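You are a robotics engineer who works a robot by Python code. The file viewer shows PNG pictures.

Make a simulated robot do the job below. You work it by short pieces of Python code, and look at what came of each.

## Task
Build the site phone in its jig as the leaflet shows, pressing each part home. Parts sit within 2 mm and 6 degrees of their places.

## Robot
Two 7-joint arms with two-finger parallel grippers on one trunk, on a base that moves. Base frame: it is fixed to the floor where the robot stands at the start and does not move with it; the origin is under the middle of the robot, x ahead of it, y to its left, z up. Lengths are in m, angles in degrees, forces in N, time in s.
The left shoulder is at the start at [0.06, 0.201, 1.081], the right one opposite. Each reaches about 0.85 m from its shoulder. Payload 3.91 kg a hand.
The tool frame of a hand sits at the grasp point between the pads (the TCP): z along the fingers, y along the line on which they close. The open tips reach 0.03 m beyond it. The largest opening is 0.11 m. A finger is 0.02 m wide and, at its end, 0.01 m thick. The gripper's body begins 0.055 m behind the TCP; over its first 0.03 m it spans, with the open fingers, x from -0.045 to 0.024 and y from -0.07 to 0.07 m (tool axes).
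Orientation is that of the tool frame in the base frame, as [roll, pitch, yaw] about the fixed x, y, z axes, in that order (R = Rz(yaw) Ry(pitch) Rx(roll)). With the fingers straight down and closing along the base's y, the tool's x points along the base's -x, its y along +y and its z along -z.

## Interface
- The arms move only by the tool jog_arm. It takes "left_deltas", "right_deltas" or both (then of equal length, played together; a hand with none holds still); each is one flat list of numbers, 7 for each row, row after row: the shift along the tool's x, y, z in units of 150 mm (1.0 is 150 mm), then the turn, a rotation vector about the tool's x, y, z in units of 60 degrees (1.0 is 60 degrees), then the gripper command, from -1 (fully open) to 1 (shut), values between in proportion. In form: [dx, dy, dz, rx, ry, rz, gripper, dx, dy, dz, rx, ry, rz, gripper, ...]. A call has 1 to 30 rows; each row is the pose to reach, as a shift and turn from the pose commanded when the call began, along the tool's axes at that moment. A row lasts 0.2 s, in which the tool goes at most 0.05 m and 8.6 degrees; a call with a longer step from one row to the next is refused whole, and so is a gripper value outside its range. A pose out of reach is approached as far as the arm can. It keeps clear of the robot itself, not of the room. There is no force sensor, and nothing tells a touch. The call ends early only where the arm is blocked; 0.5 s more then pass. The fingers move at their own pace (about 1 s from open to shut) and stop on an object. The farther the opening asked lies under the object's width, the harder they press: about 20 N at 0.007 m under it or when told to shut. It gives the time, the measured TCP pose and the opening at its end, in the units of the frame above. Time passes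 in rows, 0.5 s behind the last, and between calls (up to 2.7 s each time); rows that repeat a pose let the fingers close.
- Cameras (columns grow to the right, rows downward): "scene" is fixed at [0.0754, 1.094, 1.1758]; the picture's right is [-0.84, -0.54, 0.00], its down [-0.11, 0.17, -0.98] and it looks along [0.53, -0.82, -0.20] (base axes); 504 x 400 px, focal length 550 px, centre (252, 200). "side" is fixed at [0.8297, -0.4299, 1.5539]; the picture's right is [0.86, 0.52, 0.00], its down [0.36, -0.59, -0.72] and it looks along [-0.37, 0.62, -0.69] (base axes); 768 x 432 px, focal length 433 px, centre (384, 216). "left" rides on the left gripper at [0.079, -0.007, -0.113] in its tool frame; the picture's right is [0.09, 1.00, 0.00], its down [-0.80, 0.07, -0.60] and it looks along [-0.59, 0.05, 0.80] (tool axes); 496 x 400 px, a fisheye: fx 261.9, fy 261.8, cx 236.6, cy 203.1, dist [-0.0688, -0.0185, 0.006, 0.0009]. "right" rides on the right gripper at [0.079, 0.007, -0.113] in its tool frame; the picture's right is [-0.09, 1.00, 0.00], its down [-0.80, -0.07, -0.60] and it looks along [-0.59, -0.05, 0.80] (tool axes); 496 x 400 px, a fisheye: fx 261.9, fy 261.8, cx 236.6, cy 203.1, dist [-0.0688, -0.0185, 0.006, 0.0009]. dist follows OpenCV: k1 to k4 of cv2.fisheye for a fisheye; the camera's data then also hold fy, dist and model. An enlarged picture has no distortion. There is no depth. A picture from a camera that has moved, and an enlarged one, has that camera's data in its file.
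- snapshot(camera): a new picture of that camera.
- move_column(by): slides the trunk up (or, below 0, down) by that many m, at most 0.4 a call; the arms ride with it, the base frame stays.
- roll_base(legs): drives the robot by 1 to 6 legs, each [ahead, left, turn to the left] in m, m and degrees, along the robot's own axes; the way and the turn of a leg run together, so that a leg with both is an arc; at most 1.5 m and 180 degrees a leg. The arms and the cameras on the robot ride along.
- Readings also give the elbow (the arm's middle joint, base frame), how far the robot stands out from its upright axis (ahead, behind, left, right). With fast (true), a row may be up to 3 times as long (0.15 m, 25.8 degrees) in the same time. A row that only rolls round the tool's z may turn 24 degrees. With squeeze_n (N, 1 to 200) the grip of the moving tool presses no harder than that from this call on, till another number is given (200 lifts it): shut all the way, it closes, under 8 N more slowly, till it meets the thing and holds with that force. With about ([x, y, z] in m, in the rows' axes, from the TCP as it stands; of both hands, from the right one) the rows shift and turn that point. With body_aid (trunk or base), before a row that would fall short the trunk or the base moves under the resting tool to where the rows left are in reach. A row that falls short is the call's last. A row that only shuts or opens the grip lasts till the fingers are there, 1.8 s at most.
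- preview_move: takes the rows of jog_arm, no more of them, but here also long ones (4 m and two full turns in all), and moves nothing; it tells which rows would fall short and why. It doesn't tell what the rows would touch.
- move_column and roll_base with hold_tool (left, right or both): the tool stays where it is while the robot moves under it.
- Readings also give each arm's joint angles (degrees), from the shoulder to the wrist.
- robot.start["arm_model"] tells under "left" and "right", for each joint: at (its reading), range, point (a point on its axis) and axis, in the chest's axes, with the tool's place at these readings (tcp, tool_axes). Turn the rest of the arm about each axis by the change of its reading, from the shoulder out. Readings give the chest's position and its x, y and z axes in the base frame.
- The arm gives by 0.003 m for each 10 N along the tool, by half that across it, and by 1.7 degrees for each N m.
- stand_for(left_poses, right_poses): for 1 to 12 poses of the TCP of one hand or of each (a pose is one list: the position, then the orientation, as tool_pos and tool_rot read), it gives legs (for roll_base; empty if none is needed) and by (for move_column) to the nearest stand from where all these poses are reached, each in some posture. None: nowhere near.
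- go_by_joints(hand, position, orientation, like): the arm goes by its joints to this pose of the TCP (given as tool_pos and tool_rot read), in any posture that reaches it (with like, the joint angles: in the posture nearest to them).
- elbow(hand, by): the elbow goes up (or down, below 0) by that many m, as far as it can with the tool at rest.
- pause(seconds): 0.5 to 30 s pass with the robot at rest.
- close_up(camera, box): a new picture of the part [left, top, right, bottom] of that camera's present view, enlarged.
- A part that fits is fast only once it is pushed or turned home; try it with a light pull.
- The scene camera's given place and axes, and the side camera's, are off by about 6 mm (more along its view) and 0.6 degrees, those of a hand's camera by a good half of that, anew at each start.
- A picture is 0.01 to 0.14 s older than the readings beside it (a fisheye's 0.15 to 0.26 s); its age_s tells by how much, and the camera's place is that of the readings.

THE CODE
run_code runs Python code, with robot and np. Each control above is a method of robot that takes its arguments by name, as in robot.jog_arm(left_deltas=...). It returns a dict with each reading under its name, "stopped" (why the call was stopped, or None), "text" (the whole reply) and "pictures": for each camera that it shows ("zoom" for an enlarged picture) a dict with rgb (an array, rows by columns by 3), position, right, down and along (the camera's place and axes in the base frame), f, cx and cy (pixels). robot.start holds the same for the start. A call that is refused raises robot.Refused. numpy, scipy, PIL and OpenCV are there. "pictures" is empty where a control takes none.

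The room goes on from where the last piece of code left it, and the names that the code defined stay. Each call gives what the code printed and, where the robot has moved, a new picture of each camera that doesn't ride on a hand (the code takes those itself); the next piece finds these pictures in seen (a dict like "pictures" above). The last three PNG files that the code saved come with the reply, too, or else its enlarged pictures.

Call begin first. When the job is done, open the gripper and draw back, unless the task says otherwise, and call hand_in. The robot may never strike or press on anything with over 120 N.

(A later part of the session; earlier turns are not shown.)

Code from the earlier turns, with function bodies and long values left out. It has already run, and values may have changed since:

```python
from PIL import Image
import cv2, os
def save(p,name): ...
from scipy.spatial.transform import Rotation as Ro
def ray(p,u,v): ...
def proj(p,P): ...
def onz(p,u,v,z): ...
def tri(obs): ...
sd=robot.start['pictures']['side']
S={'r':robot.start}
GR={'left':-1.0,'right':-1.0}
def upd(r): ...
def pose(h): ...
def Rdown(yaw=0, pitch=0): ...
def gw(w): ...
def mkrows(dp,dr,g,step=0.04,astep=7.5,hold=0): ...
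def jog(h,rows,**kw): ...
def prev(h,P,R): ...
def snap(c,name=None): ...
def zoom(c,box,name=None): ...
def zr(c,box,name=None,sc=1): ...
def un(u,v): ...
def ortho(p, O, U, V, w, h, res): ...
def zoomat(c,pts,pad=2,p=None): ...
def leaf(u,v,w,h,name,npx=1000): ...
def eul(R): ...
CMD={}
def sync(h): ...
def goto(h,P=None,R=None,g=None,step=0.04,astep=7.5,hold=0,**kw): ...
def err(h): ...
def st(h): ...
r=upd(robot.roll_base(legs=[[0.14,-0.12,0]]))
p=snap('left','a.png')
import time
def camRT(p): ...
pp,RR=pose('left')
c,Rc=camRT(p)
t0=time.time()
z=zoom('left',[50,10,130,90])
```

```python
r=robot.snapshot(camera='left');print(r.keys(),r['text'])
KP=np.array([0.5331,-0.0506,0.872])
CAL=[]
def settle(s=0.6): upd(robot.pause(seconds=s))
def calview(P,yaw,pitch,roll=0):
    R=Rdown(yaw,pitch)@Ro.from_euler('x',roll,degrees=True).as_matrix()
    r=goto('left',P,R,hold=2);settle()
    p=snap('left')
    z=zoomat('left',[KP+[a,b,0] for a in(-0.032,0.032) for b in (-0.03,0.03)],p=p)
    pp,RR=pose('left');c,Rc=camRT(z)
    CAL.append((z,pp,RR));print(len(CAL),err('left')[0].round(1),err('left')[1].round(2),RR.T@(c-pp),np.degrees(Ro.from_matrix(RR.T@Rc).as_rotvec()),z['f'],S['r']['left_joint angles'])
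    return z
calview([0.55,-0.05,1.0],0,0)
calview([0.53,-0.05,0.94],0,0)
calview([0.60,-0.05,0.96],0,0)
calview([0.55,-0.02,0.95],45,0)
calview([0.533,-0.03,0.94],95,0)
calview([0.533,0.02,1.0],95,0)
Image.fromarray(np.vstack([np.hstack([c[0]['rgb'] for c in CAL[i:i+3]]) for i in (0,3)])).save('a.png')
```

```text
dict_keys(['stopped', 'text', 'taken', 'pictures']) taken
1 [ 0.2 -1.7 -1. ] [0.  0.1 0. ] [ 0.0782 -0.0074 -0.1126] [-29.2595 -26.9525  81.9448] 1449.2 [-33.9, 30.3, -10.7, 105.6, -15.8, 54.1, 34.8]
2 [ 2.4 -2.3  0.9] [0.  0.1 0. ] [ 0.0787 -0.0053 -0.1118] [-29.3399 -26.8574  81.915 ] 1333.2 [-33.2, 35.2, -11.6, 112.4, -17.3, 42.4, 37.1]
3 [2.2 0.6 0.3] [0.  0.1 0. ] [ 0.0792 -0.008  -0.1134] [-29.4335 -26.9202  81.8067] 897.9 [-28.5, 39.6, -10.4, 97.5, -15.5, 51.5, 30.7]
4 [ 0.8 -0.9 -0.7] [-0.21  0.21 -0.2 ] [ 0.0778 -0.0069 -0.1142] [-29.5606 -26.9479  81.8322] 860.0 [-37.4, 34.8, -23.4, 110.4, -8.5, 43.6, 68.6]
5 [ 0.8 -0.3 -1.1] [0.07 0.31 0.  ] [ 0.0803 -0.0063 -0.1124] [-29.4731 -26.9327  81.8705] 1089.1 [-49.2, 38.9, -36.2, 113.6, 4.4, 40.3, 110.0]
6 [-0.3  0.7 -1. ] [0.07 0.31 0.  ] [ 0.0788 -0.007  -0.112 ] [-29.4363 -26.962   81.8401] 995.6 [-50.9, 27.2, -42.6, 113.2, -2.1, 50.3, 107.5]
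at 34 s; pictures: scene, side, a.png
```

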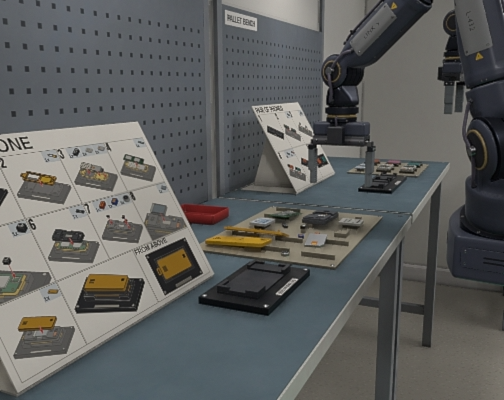

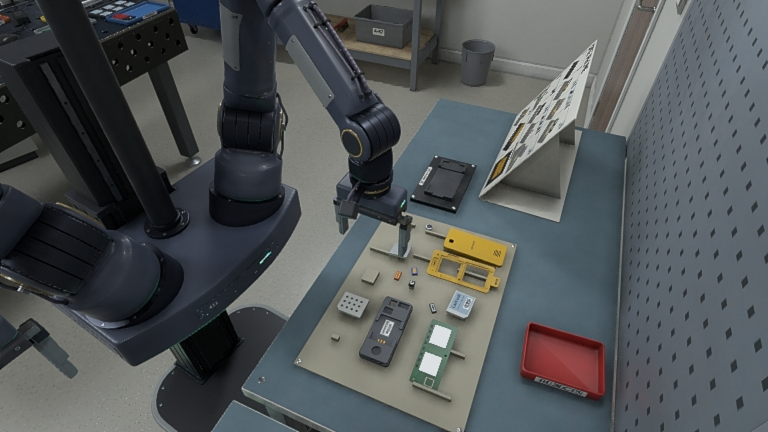

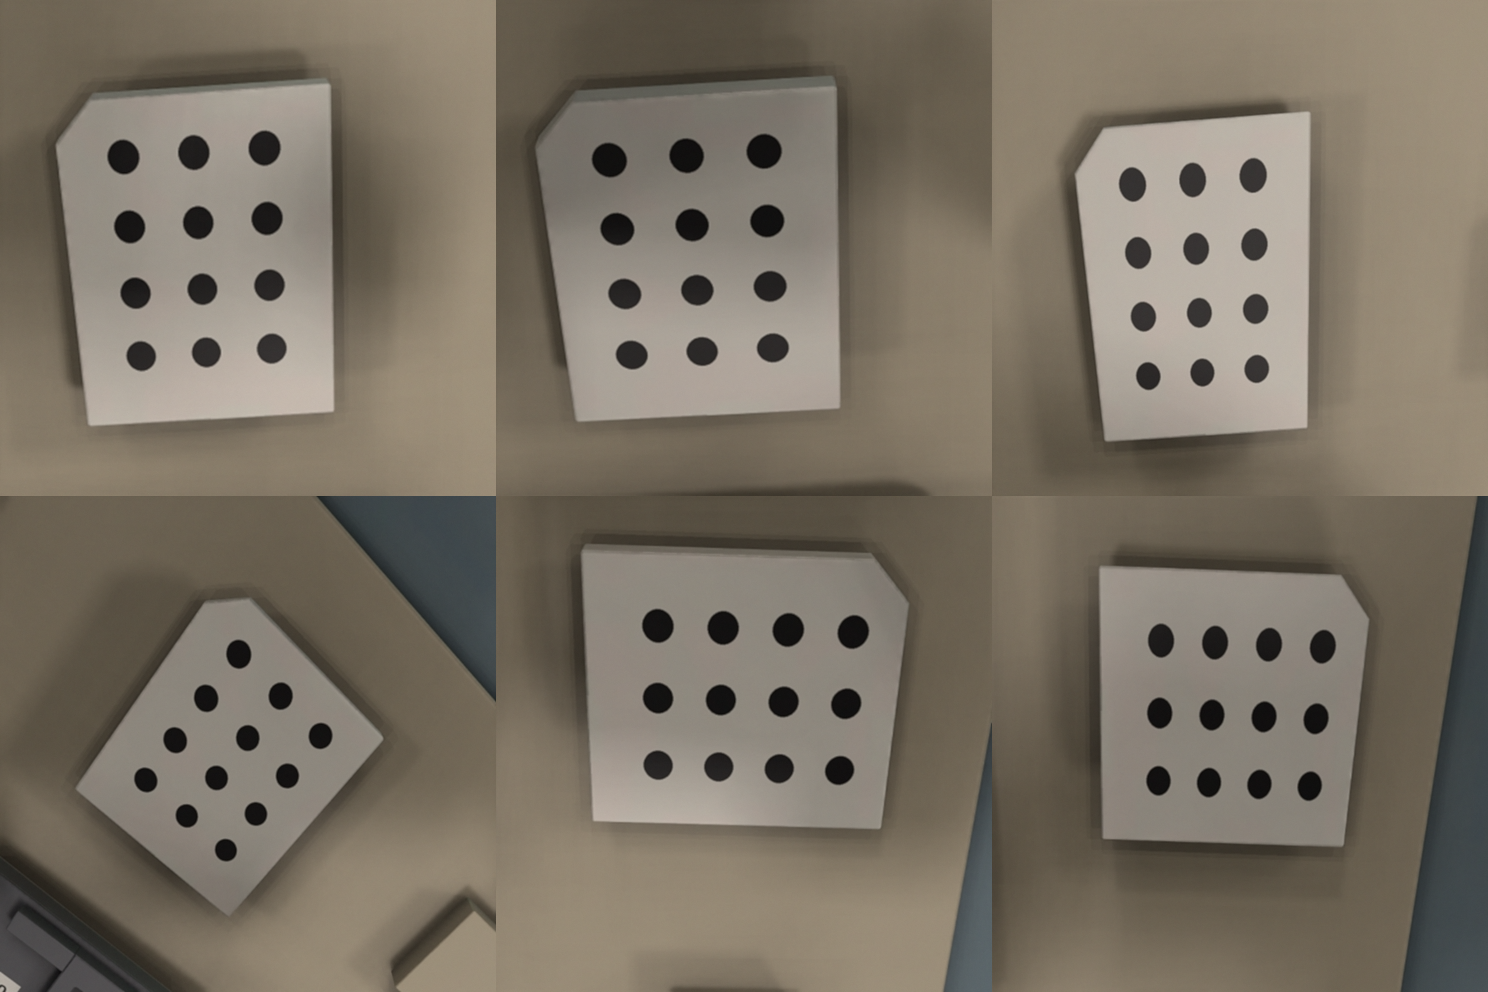

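```python
calview([0.56,-0.05,0.97],60,-15)
calview([0.54,-0.05,0.97],10,20)
calview([0.54,-0.05,0.96],0,-15)
calview([0.53,-0.05,0.96],0,0,20)
calview([0.53,-0.04,0.96],0,0,-20)
calview([0.54,-0.06,0.95],-45,0)
calview([0.533,-0.06,0.94],-85,0)
calview([0.533,-0.11,1.0],-85,0)
def dots(z):
    g=cv2.cvtColor(z['rgb'].astype(np.uint8),cv2.COLOR_RGB2GRAY).astype(np.float32)
    bg=cv2.morphologyEx(g,cv2.MORPH_CLOSE,cv2.getStructuringElement(cv2.MORPH_ELLIPSE,(51,51)))
    m=((g/bg)<0.6).astype(np.uint8)
    n,lab,stt,cen=cv2.connectedComponentsWithStats(m)
    out=[]
    for i in range(1,n):
        a=stt[i,4];w,h=stt[i,2:4]
        if 150<a<1500 and 0.7<a/(w*h)<0.86 and 0.5<w/h<2: out.append(cen[i])
    return np.array(out)
D=[dots(c[0]) for c in CAL];print([len(d) for d in D])
for c,d in zip(CAL,D): print(np.mean([onz(c[0],*q,0.872) for q in d],0))
```

```text
7 [-0.1  0.4  0.3] [-0.13 -0.03  0.03] [ 0.0775 -0.0076 -0.1126] [-29.3629 -27.0326  81.7132] 1227.7 [-32.1, 35.3, -21.5, 103.6, 9.4, 52.2, 68.4]
8 [ 2.3  0.2 -0.7] [-0.02  0.1  -0.  ] [ 0.0788 -0.0073 -0.1148] [-29.4846 -27.0039  81.7264] 1057.6 [-57.9, 32.2, -32.3, 121.8, -30.1, 27.2, 63.8]
9 [ 1.6 -1.1 -0.5] [-0.19 -0.1  -0.05] [ 0.0796 -0.0064 -0.1136] [-29.3042 -26.9467  81.7793] 1472.5 [-28.8, 39.5, -10.7, 99.7, -7.0, 62.4, 26.4]
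10 [ 1.1 -0.5 -2. ] [-0.1  0.  -0. ] [ 0.0791 -0.0075 -0.1135] [-29.4737 -26.952   81.8266] 1249.5 [-16.9, 27.7, -3.5, 116.9, 2.8, 35.5, 11.6]
11 [-0.1 -0.6 -1.8] [ 0. -0. -0.] [ 0.0775 -0.007  -0.1132] [-29.4256 -26.9346  81.7636] 1335.1 [-48.9, 41.7, -22.3, 107.0, -23.6, 57.0, 46.4]
12 [ 1.7 -1.3 -1.6] [0.07 0.21 0.1 ] [ 0.0797 -0.0079 -0.1144] [-29.3514 -27.245   81.8249] 968.2 [-28.2, 35.4, -4.0, 109.6, -22.0, 46.0, -3.2]
13 [1.1 0.3 0.1] [0.06 0.41 0.3 ] [ 0.0775 -0.0071 -0.1125] [-29.5233 -27.0747  81.9122] 1132.2 [-20.9, 35.9, 5.2, 111.4, -29.7, 46.1, -35.9]
14 [0.8 0.5 0.4] [0.06 0.41 0.2 ] [ 0.0779 -0.0082 -0.1126] [-29.5532 -27.0308  81.8229] 1080.1 [-27.0, 34.0, 9.0, 103.5, -25.2, 57.7, -33.2]
[12, 12, 12, 12, 12, 12, 12, 12, 12, 12, 12, 12, 12, 12]
[ 0.5312 -0.0569  0.872 ]
[ 0.5309 -0.056   0.872 ]
[ 0.5328 -0.0569  0.872 ]
[ 0.532  -0.0584  0.872 ]
[ 0.5323 -0.0626  0.872 ]
[ 0.5334 -0.0612  0.872 ]
[ 0.5321 -0.0591  0.872 ]
[ 0.5332 -0.057   0.872 ]
[ 0.5324 -0.0569  0.872 ]
[ 0.532  -0.0574  0.872 ]
[ 0.5326 -0.0563  0.872 ]
[ 0.533  -0.0567  0.872 ]
[ 0.5367 -0.0572  0.872 ]
[ 0.5357 -0.057   0.872 ]
at 53 s; pictures: scene, side, 124_zoom.png, 128_zoom.png, 132_zoom.png
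```

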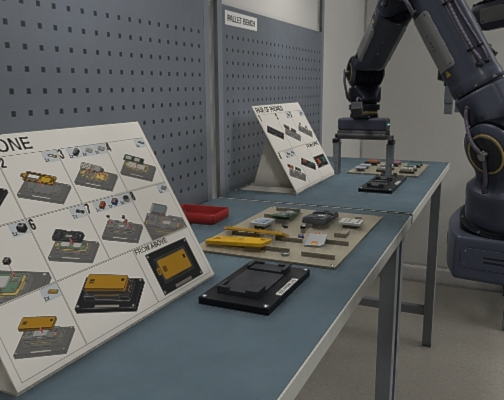

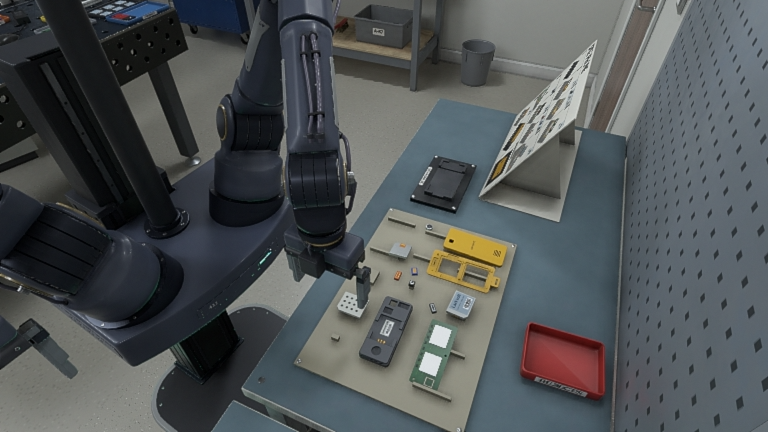

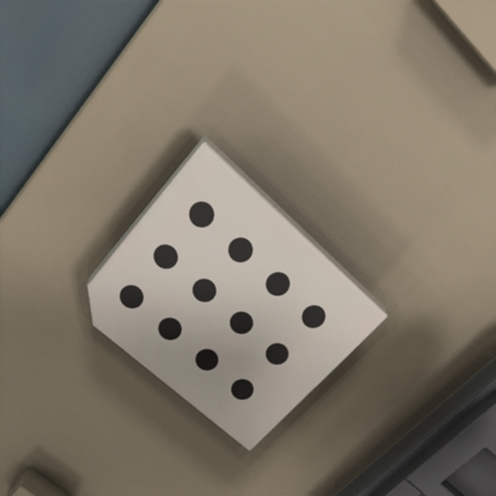

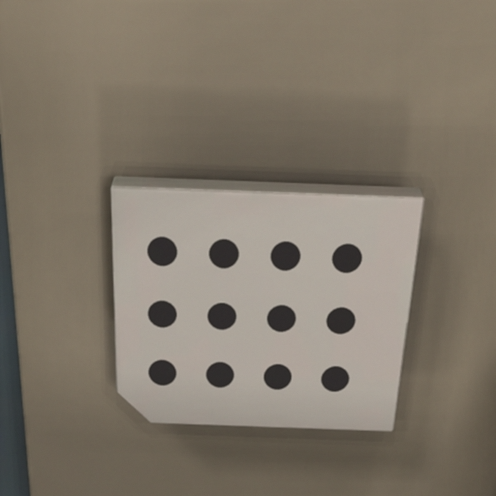

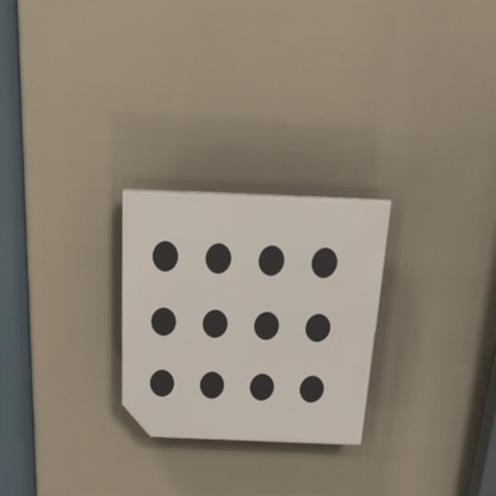

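```python
from scipy.optimize import least_squares
ref=np.array([onz(CAL[0][0],*q,0.872) for q in D[0]])
OBS=[]
for c,d in zip(CAL,D):
    w=np.array([onz(c[0],*q,0.872) for q in d]);w=w-w.mean(0)+ref.mean(0)
    idx=[np.argmin(np.linalg.norm(w-r_,axis=1)) for r_ in ref];assert len(set(idx))==12
    OBS.append(d[idx])
def corr(p,x):
    c,Rc=camRT(p); U_,_,Vt=np.linalg.svd(Rc);Rc=U_@Vt
    q=dict(p); q['position']=c+Rc@x[:3]; R2=Rc@Ro.from_rotvec(x[3:6]).as_matrix()
    q['right'],q['down'],q['along']=R2.T; return q
def res(x):
    X=x[6:].reshape(-1,3)
    return np.concatenate([((proj(corr(c[0],x[:6]),X)-o)/c[0]['f']*0.2*1000).ravel() for c,o in zip(CAL,OBS)])
sol=least_squares(res,np.r_[np.zeros(6),ref.ravel()],x_scale=1e-3)
print(sol.x[:3]*1000,np.degrees(sol.x[3:6]));rr=sol.fun.reshape(len(CAL),12,2)
print(rr.mean(1).round(2));print(rr.std(1).round(3).mean(0));print(sol.x[6:].reshape(-1,3))
J=sol.jac;print(np.sqrt(np.diag(np.linalg.inv(J.T@J)))[:6]*sol.fun.std()*np.sqrt(12)*[1e3,1e3,1e3,57,57,57])
```

```text
[-4.2572  2.1901 -1.4767] [-0.1481  0.4205  0.4073]
[[-0.49  1.01]
 [-0.86  1.1 ]
 [-0.12 -0.03]
 [ 0.12 -0.9 ]
 [-0.38  1.4 ]
 [ 0.32  0.41]
 [ 0.03 -1.26]
 [-0.14 -1.11]
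 [ 0.06 -0.39]
 [-0.04 -0.31]
 [ 0.06  0.09]
 [ 1.51  0.54]
 [-0.12 -0.7 ]
 [ 0.06  0.09]]
[0.0374 0.039 ]
[[ 0.5179 -0.0506  0.873 ]
 [ 0.5194 -0.0613  0.8728]
 [ 0.521  -0.072   0.8727]
 [ 0.5279 -0.0491  0.8729]
 [ 0.5294 -0.0598  0.8728]
 [ 0.531  -0.0705  0.8727]
 [ 0.5379 -0.0477  0.8729]
 [ 0.5394 -0.0584  0.8727]
 [ 0.541  -0.0691  0.8726]
 [ 0.5479 -0.0463  0.8728]
 [ 0.5494 -0.057   0.8727]
 [ 0.551  -0.0677  0.8726]]
[2.179  2.0644 1.4311 0.5439 0.5863 0.313 ]
at 53 s; pictures: none, as the robot has not moved
```

```python
args=[([0.55,-0.05,1.0],0,0,0),([0.53,-0.05,0.94],0,0,0),([0.60,-0.05,0.96],0,0,0),([0.55,-0.02,0.95],45,0,0),([0.533,-0.03,0.94],95,0,0),([0.533,0.02,1.0],95,0,0),
([0.56,-0.05,0.97],60,-15,0),([0.54,-0.05,0.97],10,20,0),([0.54,-0.05,0.96],0,-15,0),([0.53,-0.05,0.96],0,0,20),([0.53,-0.04,0.96],0,0,-20),([0.54,-0.06,0.95],-45,0,0),([0.533,-0.06,0.94],-85,0,0),([0.533,-0.11,1.0],-85,0,0)]
CM=[(np.array(a[0]),Rdown(a[1],a[2])@Ro.from_euler('x',a[3],degrees=True).as_matrix()) for a in args]
mt=np.mean([c[2].T@(camRT(c[0])[0]-c[1]) for c in CAL],0); mR=Ro.from_matrix([c[2].T@camRT(c[0])[1] for c in CAL]).mean().as_matrix();print(mt,mR)
def withpose(p,T,t=None,Rm=None):
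    t=mt if t is None else t; Rm=mR if Rm is None else Rm
    q=dict(p);q['position']=T[0]+T[1]@t;q['right'],q['down'],q['along']=(T[1]@Rm).T;return q
def camtool(p):
    c,Rc=camRT(p);U_,_,Vt=np.linalg.svd(Rc);R=U_@Vt@mR.T;return c-R@mt,R
def avg(Ts,w=None):
    return np.average([t[0] for t in Ts],0,weights=w),Ro.from_matrix([t[1] for t in Ts]).mean(w).as_matrix()
srcs={'cam':[camtool(c[0]) for c in CAL],'tool':[(c[1],c[2]) for c in CAL],'cmd':CM}
srcs['cam+tool']=[avg(t) for t in zip(srcs['cam'],srcs['tool'])];srcs['all']=[avg(t) for t in zip(srcs['cam'],srcs['tool'],CM)]
for k,Ts in srcs.items():
    def res(x):
        X=x[6:].reshape(-1,3)
        return np.concatenate([((proj(corr(withpose(c[0],T),x[:6]),X)-o)/c[0]['f']*0.2*1000).ravel() for c,o,T in zip(CAL,OBS,Ts)])
    s=least_squares(res,np.r_[np.zeros(6),ref.ravel()],x_scale=1e-3)
    rr=s.fun.reshape(len(CAL),12,2)
    print(k,s.x[:3]*1000,np.degrees(s.x[3:6]),s.fun.std().round(3),s.x[6:].reshape(-1,3).mean(0));print(rr.mean(1).T.round(2))
for a,b,c in zip(srcs['cam'],srcs['tool'],CM): print(((a[0]-c[0])*1000).round(1),np.degrees(Ro.from_matrix(a[1]@c[1].T).as_rotvec()).round(2),((b[0]-c[0])*1000).round(1),np.degrees(Ro.from_matrix(b[1]@c[1].T).as_rotvec()).round(2))
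```

```text
[ 0.0786 -0.0071 -0.1131] [[ 0.0881 -0.801  -0.5921]
 [ 0.9961  0.0712  0.0519]
 [ 0.0005 -0.5944  0.8042]]
cam [-4.2572  2.1901 -1.4767] [-0.1481  0.4205  0.4073] 0.673 [ 0.5344 -0.0591  0.8728]
[[-0.49 -0.86 -0.12  0.12 -0.38  0.32  0.03 -0.14  0.06 -0.04  0.06  1.51 -0.12  0.06]
 [ 1.01  1.1  -0.03 -0.9   1.4   0.41 -1.26 -1.11 -0.39 -0.31  0.09  0.54 -0.7   0.09]]
tool [-0.7777  0.5371 -1.523 ] [-0.6023 -0.1689 -0.4843] 0.565 [ 0.5349 -0.0587  0.8721]
[[-0.36  0.77 -0.42  0.23 -0.38  0.8  -1.28 -0.01  0.53 -0.02  0.09  0.12 -0.43  0.29]
 [ 0.53  0.26 -0.75  1.14 -0.4   0.05 -0.04 -0.73 -1.16 -0.05  0.74  0.13  0.03  0.35]]
cmd [ 0.39    1.7115 -0.0602] [-0.25   -0.8546  0.2685] 0.77 [ 0.5342 -0.0584  0.8726]
[[-1.21 -0.86 -0.22 -0.33 -0.03  1.5   0.32 -0.05  0.22  0.76 -0.03  0.33  0.16 -0.6 ]
 [-0.37  2.06  0.61 -0.25 -1.1   1.2  -0.21  0.28 -0.24 -0.77 -0.02  0.58 -0.74 -1.25]]
cam+tool [-2.4679  1.4215 -1.4368] [-0.359   0.1139 -0.0408] 0.459 [ 0.5347 -0.0589  0.8725]
[[-0.42 -0.06 -0.27  0.18 -0.39  0.56 -0.61 -0.07  0.3  -0.03  0.07  0.81 -0.28  0.18]
 [ 0.78  0.69 -0.42  0.11  0.5   0.22 -0.64 -0.92 -0.77 -0.17  0.42  0.34 -0.33  0.21]]
all [-1.5155  1.5381 -0.9271] [-0.3142 -0.2073  0.0625] 0.442 [ 0.5345 -0.0587  0.8726]
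[[-0.68 -0.33 -0.25  0.01 -0.27  0.87 -0.3  -0.07  0.27  0.23  0.03  0.65 -0.13 -0.07]
 [ 0.4   1.15 -0.1  -0.02 -0.02  0.54 -0.49 -0.52 -0.59 -0.36  0.28  0.42 -0.46 -0.29]]
[ 0.4 -2.2 -1.7] [-0.06  0.24 -0.11] [ 0.2 -1.7 -1. ] [0.  0.1 0. ]
[ 2.  -0.5 -0.6] [ 0.04  0.25 -0.05] [ 2.4 -2.3  0.9] [0.  0.1 0. ]
[ 1.5 -0.2  0.5] [0.03 0.14 0.04] [2.2 0.6 0.3] [0.  0.1 0. ]
[1.1 0.1 0.5] [-0.09  0.25 -0.18] [ 0.8 -0.9 -0.7] [-0.21  0.21 -0.2 ]
[ 0.  -2.1 -1.8] [ 0.06  0.38 -0.02] [ 0.8 -0.3 -1.1] [0.07 0.31 0.  ]
[-0.5  0.5 -2.1] [ 0.06  0.33 -0.  ] [-0.3  0.7 -1. ] [0.07 0.31 0.  ]
[ 0.9  0.9 -0.5] [-0.17 -0.1   0.14] [-0.1  0.4  0.3] [-0.13 -0.03  0.03]
[1.6 0.1 0.9] [-0.04  0.04  0.09] [ 2.3  0.2 -0.7] [-0.02  0.1  -0.  ]
[ 0.6 -0.4  0.2] [-0.25 -0.    0.02] [ 1.6 -1.1 -0.5] [-0.19 -0.1  -0.05]
[ 0.6 -0.6 -1.5] [-0.05 -0.    0.02] [ 1.1 -0.5 -2. ] [-0.1  0.  -0. ]
[ 0.9 -0.4 -1.6] [0.01 0.   0.08] [-0.1 -0.6 -1.8] [ 0. -0. -0.]
[ 0.2 -1.6 -0.1] [-0.15  0.26  0.02] [ 1.7 -1.3 -1.6] [0.07 0.21 0.1 ]
[ 1.2 -1.  -0.3] [-0.04  0.36  0.2 ] [1.1 0.3 0.1] [0.06 0.41 0.3 ]
[-0.  -0.5  0.1] [-0.04  0.34  0.2 ] [0.8 0.5 0.4] [0.06 0.41 0.2 ]
at 53 s; pictures: none, as the robot has not moved
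```

```python
from scipy.ndimage import map_coordinates, gaussian_filter
MT={'left':(mt.copy(),mR.copy())}
MX={'left':np.array([-0.0015,0.0015,-0.001,*np.radians([-0.3,-0.1,0.05])])}
def toolfromcam(h,p):
    c,Rc=camRT(p);U_,_,Vt=np.linalg.svd(Rc);R=U_@Vt@MT[h][1].T;return c-R@MT[h][0],R
def mount(h,x=None):
    x=MX[h] if x is None else x
    t,Rm=MT[h];return t+Rm@x[:3],Rm@Ro.from_rotvec(x[3:6]).as_matrix()
class View: pass
def campic(v,pic,d=None,mx=None):
    T=v.T
    if d is not None: T=(T[0]+d[:3],Ro.from_rotvec(d[3:6]).as_matrix()@T[1])
    return withpose(pic,T,*mount(v.h,mx))
def grab(h,sets=(),pad=2):
    v=View();v.h=h;v.full=snap(h);a=toolfromcam(h,v.full);b=pose(h)
    v.T=avg([a,b]);v.cmd=CMD[h];v.w=S['r'][h+'_grip_width'];v.tiles=[]
    for s in sets: addtile(v,s,pad)
    return v
def addtile(v,s,pad=2):
    q=proj(campic(v,v.full),s);lo=q.min(0)-pad;hi=q.max(0)+pad
    c=(lo+hi)/2;hw=np.maximum((hi-lo)/2,20);lo=np.maximum(c-hw,0);hi=np.minimum(c+hw,[496,400])
    if (hi-lo).min()<8: return None
    z=zoom(v.h,[*lo,*hi]);v.tiles.append(z);return z
def PT(pos,yaw=0,rx=0,ry=0):
    # part pose; yaw = direction of the part's u axis in the base frame
    return np.array(pos,float),Ro.from_euler('ZYX',[yaw,ry,rx],degrees=True).as_matrix()
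def tf(T,P): return np.array(P,float)@T[1].T+T[0]
def mm(T,P): return tf(T,np.array(P,float)/1000)
def inv(T): return -T[1].T@T[0],T[1].T
def mul(A,B): return A[0]+A[1]@B[0],A[1]@B[1]
def show(T): return (T[0]*1000).round(2),Ro.from_matrix(T[1]).as_euler('ZYX',degrees=True).round(2)
def box(T,u0,u1,v0,v1,z=0): return mm(T,[[a,b,z] for a in(u0,u1) for b in(v0,v1)])
JIG=PT([0.5215,0.3745,0.874],-81.7)
JV=[]
def jview(P,yaw,pitch=0,roll=0):
    goto('left',P,Rdown(yaw,pitch)@Ro.from_euler('x',roll,degrees=True).as_matrix(),hold=2);settle()
    v=grab('left',[box(JIG,-97,5,-64,58,-8),box(JIG,-5,97,-64,58,-8)]);JV.append(v);st('left')
goto('left',[0.52,0.1,1.02],Rdown(-82))
jview([0.52,0.35,1.0],-82)
jview([0.52,0.33,0.94],-82)
jview([0.54,0.35,0.96],-40,-10)
jview([0.53,0.37,1.0],8,-12)
jview([0.53,0.37,0.95],8,10)
jview([0.53,0.37,0.97],8,0,-20)
jview([0.53,0.37,0.97],8,0,20)
jview([0.53,0.39,0.96],55,-10)
jview([0.52,0.39,1.0],98,0)
jview([0.52,0.41,0.94],98,0)
jview([0.52,0.37,0.96],98,-15)
jview([0.51,0.39,0.98],135,0)
ims=[ortho(campic(v,v.full),JIG[0],JIG[1][:,0],JIG[1][:,1],0.2,0.13,0.0006) for v in JV]
Image.fromarray(np.vstack([np.hstack(ims[i:i+3]) for i in (0,3,6,9)])).save('a.png')
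```

```text
left [0.521, 0.347, 0.9986] [-179.9, 0.2, 97.9] w 0.11 err [ 1.  -3.  -1.4] [-0.21  0.07 -0.1 ] q [24.8, 15.8, -10.2, 96.8, -16.1, 57.3, -108.7] t 57.5
left [0.519, 0.3292, 0.9385] [-179.9, 0.2, 98.0] w 0.11 err [-1.  -0.8 -1.5] [-0.21  0.07 -0.  ] q [25.2, 20.9, -10.5, 102.7, -17.3, 46.5, -105.8] t 59.1
left [0.5412, 0.3502, 0.9572] [-179.7, -9.9, 139.8] w 0.11 err [ 1.2  0.2 -2.8] [-0.29  0.11 -0.15] q [11.4, 26.8, -24.2, 93.3, -19.0, 55.8, -61.3] t 61.3
left [0.5316, 0.3703, 0.9984] [179.9, -12.3, -172.0] w 0.11 err [ 1.6  0.3 -1.6] [ 0.06  0.31 -0.02] q [10.3, 27.8, -32.1, 82.8, -7.8, 71.3, -26.4] t 63.8
left [0.5322, 0.3713, 0.9492] [179.9, 9.9, -172.0] w 0.11 err [ 2.2  1.3 -0.8] [0.08 0.11 0.02] q [17.6, 21.0, -27.5, 101.1, 0.7, 38.2, -35.8] t 65.6
left [0.532, 0.3696, 0.9682] [160.3, -0.1, -172.1] w 0.11 err [ 2.  -0.4 -1.8] [-0.31  0.06 -0.1 ] q [-6.2, 26.2, -44.4, 101.7, -25.3, 41.8, -6.8] t 67.4
left [0.5312, 0.3685, 0.9685] [-159.8, 0.0, -172.2] w 0.11 err [ 1.2 -1.5 -1.5] [-0.2  -0.03 -0.2 ] q [27.7, 27.7, -23.7, 83.8, 13.7, 69.2, -46.1] t 69.8
left [0.5308, 0.3896, 0.959] [179.9, -10.3, -125.0] w 0.11 err [ 0.8 -0.4 -1. ] [-0.19  0.25 -0.02] q [13.5, 33.1, -40.1, 81.9, 9.0, 66.9, 5.1] t 72.3
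left [0.5208, 0.3895, 0.9987] [179.9, -0.3, -81.9] w 0.11 err [ 0.8 -0.5 -1.3] [-0.31  0.06  0.1 ] q [-1.1, 26.2, -54.2, 90.3, 9.1, 58.8, 47.2] t 74.7
left [0.5203, 0.4097, 0.9382] [179.9, -0.3, -81.9] w 0.11 err [ 0.3 -0.3 -1.8] [-0.31  0.06  0.1 ] q [8.4, 33.0, -49.3, 90.2, 14.9, 51.8, 41.2] t 76.3
left [0.5212, 0.3686, 0.9591] [179.6, -15.1, -81.7] w 0.11 err [ 1.2 -1.4 -0.9] [-0.15  0.37  0.2 ] q [12.6, 30.0, -44.1, 88.4, 20.6, 65.1, 38.1] t 77.7
left [0.5116, 0.3908, 0.9784] [-179.9, -0.1, -45.2] w 0.11 err [ 1.6  0.8 -1.6] [-0.   -0.14 -0.2 ] q [-4.4, 30.4, -62.3, 93.4, 17.2, 55.7, 76.8] t 80.0
at 80 s; pictures: scene, side, a.png
```

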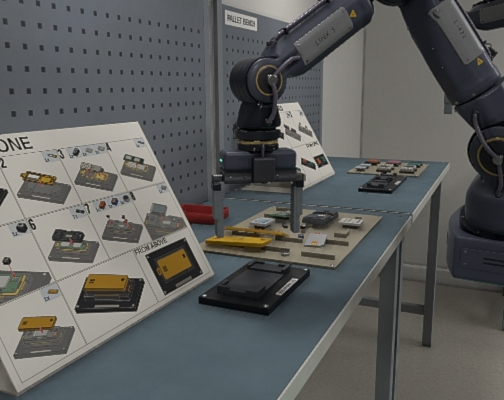

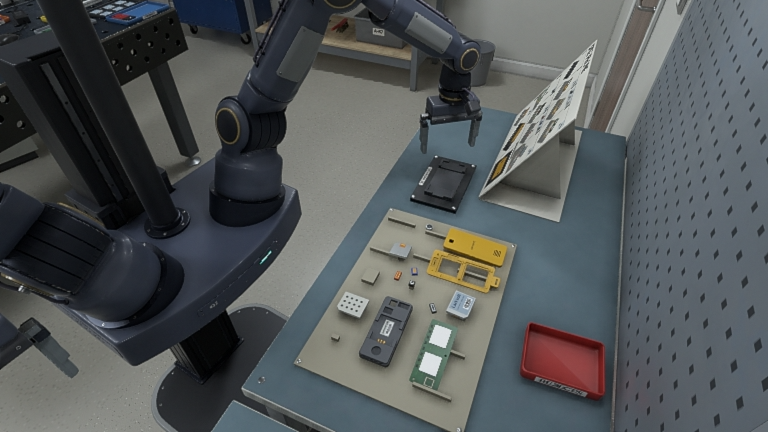

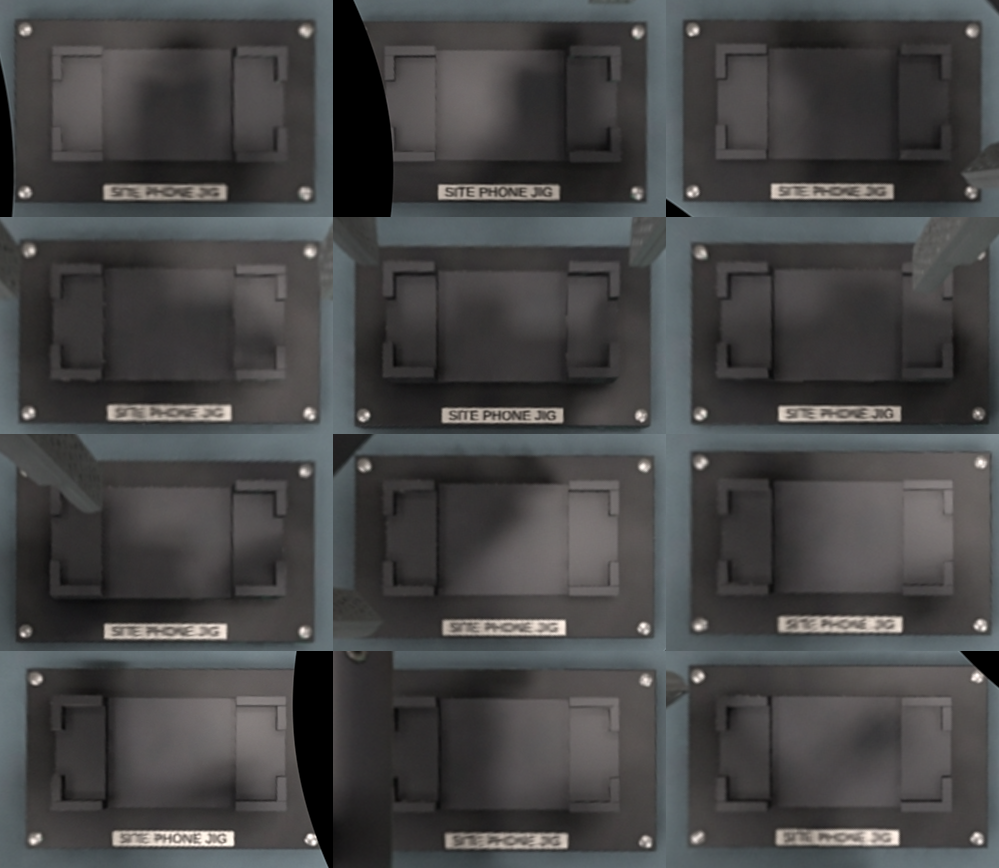

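```python
def orthov(v,T,u0,u1,v0,v1,z=0,res=0.2,d=None,gamma=1.0,grid=10,segs=None):
    if d is None: d=getattr(v,'d',None)
    nx,ny=int(round((u1-u0)/res)),int(round((v1-v0)/res))
    a,b=np.meshgrid(u0+np.arange(nx)*res,v1-np.arange(ny)*res)
    P=mm(T,np.stack([a.ravel(),b.ravel(),np.full(a.size,z)],1))
    out=None
    for pic in [v.full]+sorted(v.tiles,key=lambda t:t['f']):
        q=proj(campic(v,pic,d),P).astype(np.float32).reshape(ny,nx,2)
        im=cv2.remap(np.ascontiguousarray(pic['rgb']).astype(np.uint8),q[...,0],q[...,1],cv2.INTER_CUBIC)
        H,W=pic['rgb'].shape[:2]
        if out is None: out=im
        else:
            m=(q[...,0]>2)&(q[...,0]<W-3)&(q[...,1]>2)&(q[...,1]<H-3);out[m]=im[m]
    if gamma!=1: out=(255*(out/255.)**gamma).astype(np.uint8)
    out=np.ascontiguousarray(out)
    if segs is not None:
        c=tf(inv(T),campic(v,v.full,d)['position'])*1000
        for sg,col in segs:
            for A,B in sg:
                pts=[]
                n=max(2,int(np.linalg.norm(A-B)*1000/res/7))
                for t in np.linspace(0,1,n):
                    X=tf(inv(T),A+(B-A)*t)*1000;X=c+(X-c)*(z-c[2])/(X[2]-c[2])
                    cv2.circle(out,(int(round((X[0]-u0)/res*16)),int(round((v1-X[1])/res*16))),14,col,-1,cv2.LINE_AA,4)
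    if grid:
        for x in np.arange(np.ceil(u0/grid)*grid,u1,grid):
            i=int(round((x-u0)/res));cv2.line(out,(i,0),(i,8),(255,255,0),1);cv2.line(out,(i,ny-8),(i,ny),(255,255,0),1);cv2.putText(out,'%d'%x,(i-10,20),0,0.38,(255,255,0),1,cv2.LINE_AA)
        for y in np.arange(np.ceil(v0/grid)*grid,v1,grid):
            j=int(round((v1-y)/res));cv2.line(out,(0,j),(8,j),(255,255,0),1);cv2.line(out,(nx-8,j),(nx,j),(255,255,0),1);cv2.putText(out,'%d'%y,(10,j+4),0,0.38,(255,255,0),1,cv2.LINE_AA)
    return out
def sv(im,n): Image.fromarray(np.ascontiguousarray(im).astype(np.uint8)).save(n)
sv(np.vstack([orthov(JV[i],JIG,-100,100,-65,60,-8,gamma=0.6) for i in (1,9)]),'a.png')
sv(np.vstack([orthov(JV[i],JIG,-100,100,-65,60,-8,gamma=0.6) for i in (4,)]),'b.png')
for i in (1,9,4): print(tf(inv(JIG),campic(JV[i],JV[i].full)['position'])*1000)
```

```text
[-33.0655 -16.7028 180.0749]
[ 43.0482  11.7032 179.1447]
[ 13.523  -86.6329 174.4942]
at 80 s; pictures: a.png, b.png
```

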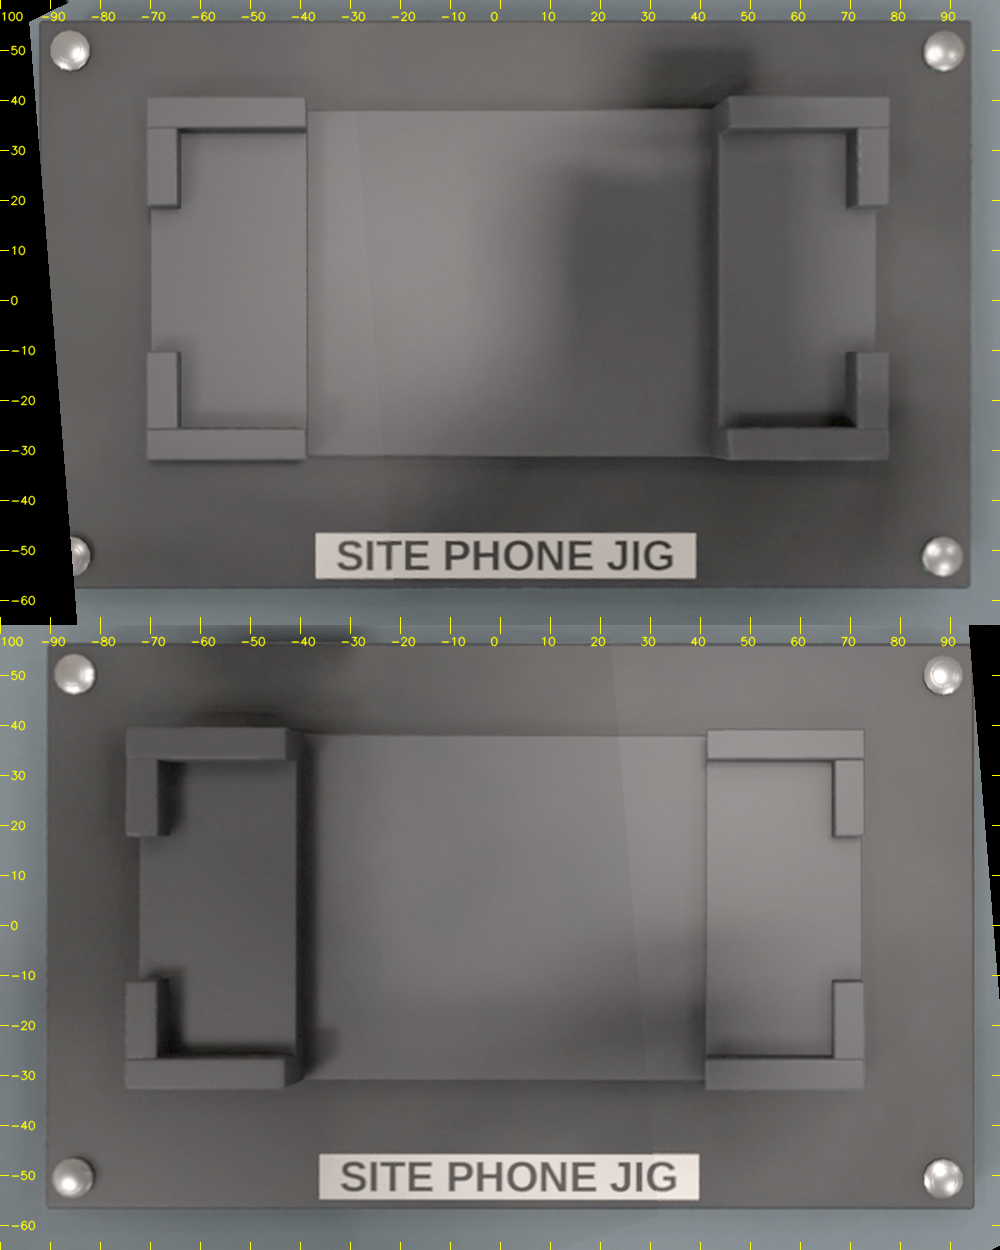

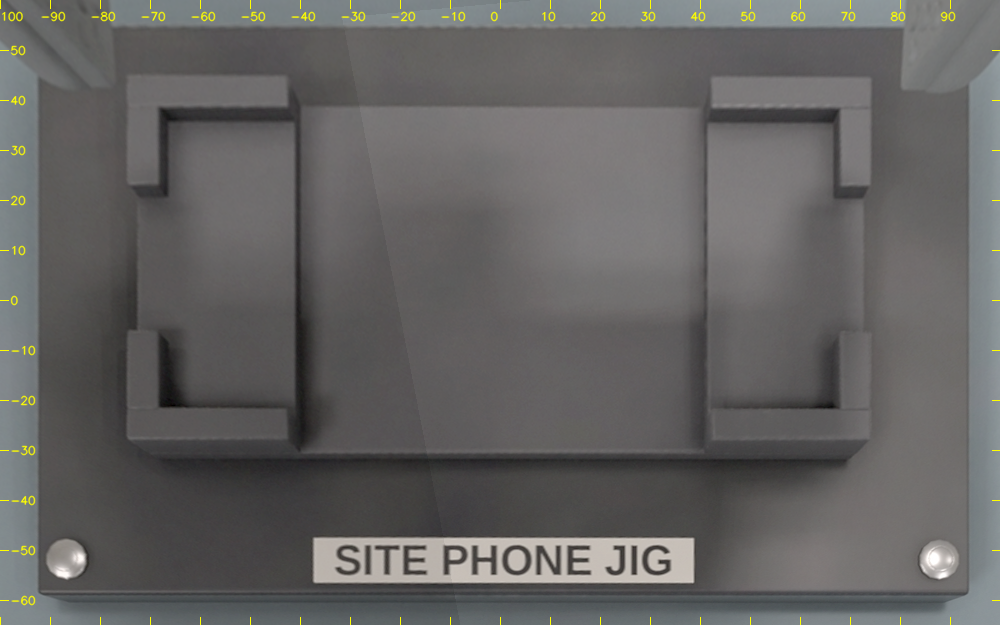

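```python
def poly(pts,z=None,closed=True):
    P=[np.array(list(p)+([z] if z is not None else []),float) for p in pts]
    return [(P[i],P[(i+1)%len(P)]) for i in range(len(P) if closed else len(P)-1)]
def rect(u0,u1,v0,v1,z,r=0):
    if r==0: return poly([(u0,v0),(u1,v0),(u1,v1),(u0,v1)],z)
    A=lambda *a:np.array(a,float)
    return [(A(u0+r,v0,z),A(u1-r,v0,z)),(A(u1,v0+r,z),A(u1,v1-r,z)),(A(u1-r,v1,z),A(u0+r,v1,z)),(A(u0,v1-r,z),A(u0,v0+r,z))]
def circ(u,v,r,z,n=20):
    r2=r*2/(1+np.cos(np.pi/n))*0.5*(1+np.cos(np.pi/n))/np.cos(np.pi/n)
    return poly([(u+r2*np.cos(a),v+r2*np.sin(a)) for a in np.arange(n)*2*np.pi/n],z)
def hitbox(c,P,T,lo,hi):
    Ti=inv(T);o=tf(Ti,c)*1000;d=tf(Ti,P)*1000-o
    d=np.where(np.abs(d)<1e-9,1e-9,d)
    t0=(np.array(lo)-o)/d;t1=(np.array(hi)-o)/d
    tn=np.minimum(t0,t1).max(1);tx=np.maximum(t0,t1).min(1)
    return (tn<tx)&(tn<0.995)&(tx>0)
def gripboxes(w):
    w=w*500;B=[]
    for s in(-1,1):
        for (z0,z1,th,xw) in((0,31.5,13,11.5),(-60,0,22,13)):
            y=sorted([s*(w+0.3),s*(w+th)]);B.append(([-xw,y[0],z0],[xw,y[1],z1]))
    B.append(([-50,-80,-100],[26,80,-53]));return B
class Item:
    def __init__(s,name,model,par,T,hand=None,occ=None):
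        s.name=name;s.model=model;s.par=dict(par);s.T=T;s.hand=hand;s.occ=occ
    def segs(s,par=None): return np.array(s.model(type('P',(),par or s.par)))/1000
def viewT(v,d=None):
    d=getattr(v,'d',None) if d is None else d
    return v.T if d is None else (v.T[0]+d[:3],Ro.from_rotvec(d[3:6]).as_matrix()@v.T[1])
def worldT(it,v,T=None,d=None):
    T=it.T if T is None else T
    if it.hand is None: return T
    vv=v if v.h==it.hand else v.partner
    return mul(viewT(vv,d if vv is v else None),T)
def prep(pic):
    if '_g' not in pic:
        a=np.sqrt(pic['rgb'].astype(np.float32)+8)*16
        pic['_g']=[gaussian_filter(a[...,k],0.8) for k in range(3)]
    return pic['_g']
def measure(v,it,rng,occl=(),ds=1.5,thr=1.0):
    sg=it.segs();T=worldT(it,v);L=np.linalg.norm(sg[:,1]-sg[:,0],axis=1)*1000
    si=[];ts=[]
    for i,l in enumerate(L):
        n=max(1,int(l/ds));m=min(0.6/l,0.3) if n>1 else 0
        si+=[i]*n;ts+=list(m+(1-2*m)*(np.arange(n)+.5)/n)
    si=np.array(si);ts=np.array(ts);Dv=sg[si,1]-sg[si,0]
    P=tf(T,sg[si,0]+Dv*ts[:,None]);Dw=(Dv/np.linalg.norm(Dv,axis=1)[:,None])@T[1].T
    d=getattr(v,'d',None);c=campic(v,v.full,d)['position'];ok=np.ones(len(P),bool)
    for lo,hi in gripboxes(v.w): ok&=~hitbox(c,P,viewT(v),lo,hi)
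    if getattr(v,'partner',None) is not None:
        for lo,hi in gripboxes(v.partner.w): ok&=~hitbox(c,P,viewT(v.partner),lo,hi)
    for o in occl:
        if o is not it and o.occ is not None: ok&=~hitbox(c,P,worldT(o,v),*o.occ)
    out=[]
    for pic in sorted(v.tiles,key=lambda t:-t['f']):
        cp=campic(v,pic,d);q=proj(cp,P);tq=proj(cp,P+Dw*1e-4)-q;tq/=np.linalg.norm(tq,axis=1)[:,None];nq=np.stack([-tq[:,1],tq[:,0]],1)
        dist=np.linalg.norm(P-c,axis=1)
        e=np.cross(Dw,(P-c));e/=np.linalg.norm(e,axis=1)[:,None]
        sc=np.abs(((proj(cp,P+e*1e-4)-q)*nq).sum(1))*10   # px per mm
        H,W=pic['rgb'].shape[:2];mg=np.maximum(rng*sc,2.0)+3
        m=ok&(q[:,0]>mg)&(q[:,0]<W-mg)&(q[:,1]>mg)&(q[:,1]<H-mg)
        if not m.any(): continue
        ok&=~m;idx=np.where(m)[0];Rp=max(2.0,rng*np.median(sc[idx]));s=np.arange(-np.ceil(Rp)-1,np.ceil(Rp)+1.01,0.5)
        tt=np.linspace(-1,1,5)*min(3,0.5*np.median(sc[idx]))
        X=q[idx,None,None,:]+nq[idx,None,None,:]*s[None,:,None,None]+tq[idx,None,None,:]*tt[None,None,:,None]
        pr=np.stack([map_coordinates(g,[X[...,1],X[...,0]],order=1).mean(2) for g in prep(pic)],-1)
        G=np.sqrt(((pr[:,2:]-pr[:,:-2])**2).mean(-1));s2=s[1:-1]
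        pk=np.zeros_like(G);pk[:,1:-1]=np.where((G[:,1:-1]>=G[:,:-2])&(G[:,1:-1]>G[:,2:]),G[:,1:-1],0)
        scv=np.sqrt(pk)*np.exp(-0.5*(s2/Rp)**2);k=scv.argmax(1);ar=np.arange(len(idx));g0=pk[ar,k]
        k=np.clip(k,1,len(s2)-2);a,b,cc=G[ar,k-1],G[ar,k],G[ar,k+1]
        off=s2[k]+0.5*np.clip(0.5*(a-cc)/np.minimum(a-2*b+cc,-1e-6),-1,1)
        good=g0>thr;j=idx[good]
        if len(j): out.append(dict(pic=pic,si=si[j],t=ts[j],q=q[j]+nq[j]*off[good,None],n=nq[j],sc=sc[j],w=np.minimum(1,g0[good]/4)))
    return out
def dT(T,x): return T[0]+x[:3],Ro.from_rotvec(x[3:6]).as_matrix()@T[1]
def fit(views,items,free={},pose_sig={},freeview=True,freemount=None,rngs=(2,1.2,0.7,0.5),occl=(),sig=0.15,vs=(0.5,0.06),verbose=True,par_sig=3,only=None):
    # pose_sig: name -> 6 sigmas (mm, deg) about the starting pose; items not named are fixed
    for v in views:
        if getattr(v,'d',None) is None: v.d=np.zeros(6)
    T0={it.name:it.T for it in items};P0={it.name:dict(it.par) for it in items}
    x0=[];sg=[];lay={}
    def add(k,val,s): lay[k]=slice(len(x0),len(x0)+len(val));x0.extend(val);sg.extend(s)
    for it in items:
        if it.name in pose_sig:
            s=np.array(pose_sig[it.name],float);add(('T',it.name),np.zeros(6),np.r_[s[:3]/1000,np.radians(s[3:])])
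        if it.name in free: add(('P',it.name),np.zeros(len(free[it.name])),[par_sig]*len(free[it.name]))
    if freeview:
        for i,v in enumerate(views): add(('V',i),v.d,[vs[0]/1000]*3+[np.radians(vs[1])]*3)
    if freemount: M0=MX[freemount].copy();add('M',np.zeros(6),[0.004]*3+[np.radians(0.5)]*3)
    sg=np.array(sg);y=np.array(x0)/sg
    def apply(y):
        x=y*sg
        for it in items:
            if ('T',it.name) in lay: it.T=dT(T0[it.name],x[lay['T',it.name]])
            if ('P',it.name) in lay:
                for k,dv in zip(free[it.name],x[lay['P',it.name]]): it.par[k]=P0[it.name][k]+dv
        if freeview:
            for i,v in enumerate(views): v.d=x[lay['V',i]].copy()
        if freemount: MX[freemount]=M0+x[lay['M']]
    def resid(y,Ms):
        apply(y);SG={it.name:it.segs() for it in items};out=[]
        for v,it,m in Ms:
            s=SG[it.name][m['si']];P=tf(worldT(it,v),s[:,0]+(s[:,1]-s[:,0])*m['t'][:,None])
            out.append(((proj(campic(v,m['pic'],v.d),P)-m['q'])*m['n']).sum(1)/m['sc'])
        return np.concatenate(out)
    for rng in rngs:
        apply(y);Ms=[(v,it,m) for v in views for it in items if only is None or only(v,it) for m in measure(v,it,rng,list(occl)+list(items))]
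        w0=np.concatenate([m['w'] for _,_,m in Ms])
        r=resid(y,Ms);J=np.stack([(resid(y+np.eye(len(y))[k]*1e-3*min(1,1e-3/sg[k]*10 if sg[k]<0.5 else 1),Ms)-r)/(1e-3*min(1,1e-3/sg[k]*10 if sg[k]<0.5 else 1)) for k in range(len(y))],1)
        ylin=y.copy();rl=r.copy()
        for itn in range(12):
            cs=max(0.12,rng*0.5*0.75**itn);r=rl+J@(y-ylin)
            w=w0/(1+(r/cs)**2)**1.5/(sig*2)**2
            Hs=J.T@(J*w[:,None])+np.eye(len(y));y=y-np.linalg.solve(Hs,J.T@(w*r)+y)
    r=resid(y,Ms);cov=np.sqrt(np.diag(np.linalg.inv(Hs)))*sg
    if verbose:
        k=0;stat={}
        for v,it,m in Ms: stat.setdefault(it.name,[]).append(r[k:k+len(m['t'])]);k+=len(m['t'])
        for it in items:
            a=np.concatenate(stat.get(it.name,[np.zeros(0)]))
            s=' %s n=%d med=%.3f in=%.2f'%(it.name,len(a),np.median(np.abs(a)) if len(a) else -1,(np.abs(a)<0.2).mean() if len(a) else 0)
            if ('T',it.name) in lay: cT=cov[lay['T',it.name]];s+=' T=%s %s sd=%s'%(*show(it.T),(cT*[1e3,1e3,1e3,57,57,57]).round(2))
            if it.name in free: s+=' '+str({k:round(float(it.par[k]),2) for k in free[it.name]})
            print(s)
    return Ms,r
def wsegs(it,v):
    s=it.segs();T=worldT(it,v);return [(tf(T,a),tf(T,b)) for a,b in s]
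def jigmodel(p):
    s=rect(-p.pu,p.pu,p.pv0,p.pv1,p.pz,1.5)+rect(p.l0,p.l1,p.lv0,p.lv1,p.lz)
    for a in(-1,1):
        for b in(-1,1):
            s+=poly([(a*p.wu,b*p.ov),(a*p.ou,b*p.ov),(a*p.ou,b*p.wv),(a*p.iu,b*p.wv),(a*p.iu,b*p.iv),(a*p.wu,b*p.iv)],p.wz)
        s+=poly([(a*p.ou,-p.wv+1),(a*p.ou,p.wv-1)],0,False)+poly([(a*p.wu,-p.iv+2),(a*p.wu,p.iv-2)],0,False)+poly([(-p.wu+3,a*p.ov),(p.wu-3,a*p.ov)],p.mz,False)
    return s
jig=Item('jig',jigmodel,dict(pu=92.8,pv0=-60.1,pv1=53,pz=-8,l0=-38,l1=38,lv0=-58.4,lv1=-49.3,lz=-7.8,wu=39.3,ou=69.2,ov=33.8,iu=63.2,iv=27.8,wv=13.5,wz=4,mz=-4),(mm(JIG,[1,3,0]),JIG[1]))
t0=time.time()
Ms,r=fit(JV,[jig],free={'jig':list(jig.par)},pose_sig={'jig':[5,5,5,1,1,1]},freemount='left',rngs=(2,1.5,1,0.7,0.5,0.4),par_sig=1)
print(time.time()-t0,MX['left'][:3]*1000,np.degrees(MX['left'][3:]))
for v in JV: print((v.d[:3]*1000).round(2),np.degrees(v.d[3:]).round(3),((viewT(v)[0]-v.cmd[0])*1000).round(2))
sv(np.vstack([orthov(JV[i],jig.T,-100,100,-65,60,-8,gamma=0.6,segs=[(wsegs(jig,JV[i]),(255,0,0))]) for i in (1,4)]),'a.png')
```

```text
jig n=10850 med=0.044 in=0.90 T=[524.95 373.78 871.26] [-81.96  -0.02  -0.03] sd=[0.17 0.17 0.88 0.03 0.04 0.12] {'pu': 93.79, 'pv0': -61.18, 'pv1': 53.34, 'pz': -8.3, 'l0': -38.22, 'l1': 38.13, 'lv0': -58.89, 'lv1': -49.77, 'lz': -7.45, 'wu': 39.68, 'ou': 69.71, 'ov': 34.02, 'iu': 63.85, 'iv': 28.28, 'wv': 13.77, 'wz': 4.52, 'mz': -3.73}
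10.895397186279297 [-0.7539  1.1431  0.7862] [-0.2416 -0.4473  0.1205]
[ 0.29  0.58 -0.14] [0.003 0.028 0.038] [ 1.19 -2.89 -1.68]
[ 0.2   0.61 -0.01] [ 0.017  0.009 -0.01 ] [-0.38 -0.99 -0.43]
[-0.86 -0.73  0.44] [-0.015  0.043  0.005] [ 0.59 -0.46 -2.51]
[ 0.63  0.23 -0.05] [-0.038 -0.057  0.06 ] [ 2.38 -0.3  -2.18]
[-0.02 -0.32 -0.06] [0.029 0.002 0.019] [ 1.89  0.39 -1.35]
[ 0.04  0.3  -0.09] [ 0.017 -0.028 -0.002] [ 2.04  0.12 -1.66]
[ 0.37 -0.41  0.2 ] [0.031 0.018 0.008] [ 1.29 -1.05 -1.59]
[ 0.44 -0.17 -0.71] [ 0.04  -0.011 -0.021] [ 0.87 -0.16 -1.43]
[-0.2   0.49 -0.71] [-0.023 -0.019 -0.007] [ 0.14 -0.35 -2.06]
[-0.55 -0.3   0.72] [-0.015  0.008  0.013] [-0.78 -1.38 -1.3 ]
[-0.16  0.29  0.54] [-0.007 -0.005 -0.08 ] [ 0.74 -1.62 -1.23]
[-0.19 -0.57 -0.09] [-0.028  0.002 -0.023] [ 0.79 -0.81 -1.91]
at 80 s; pictures: a.png
```

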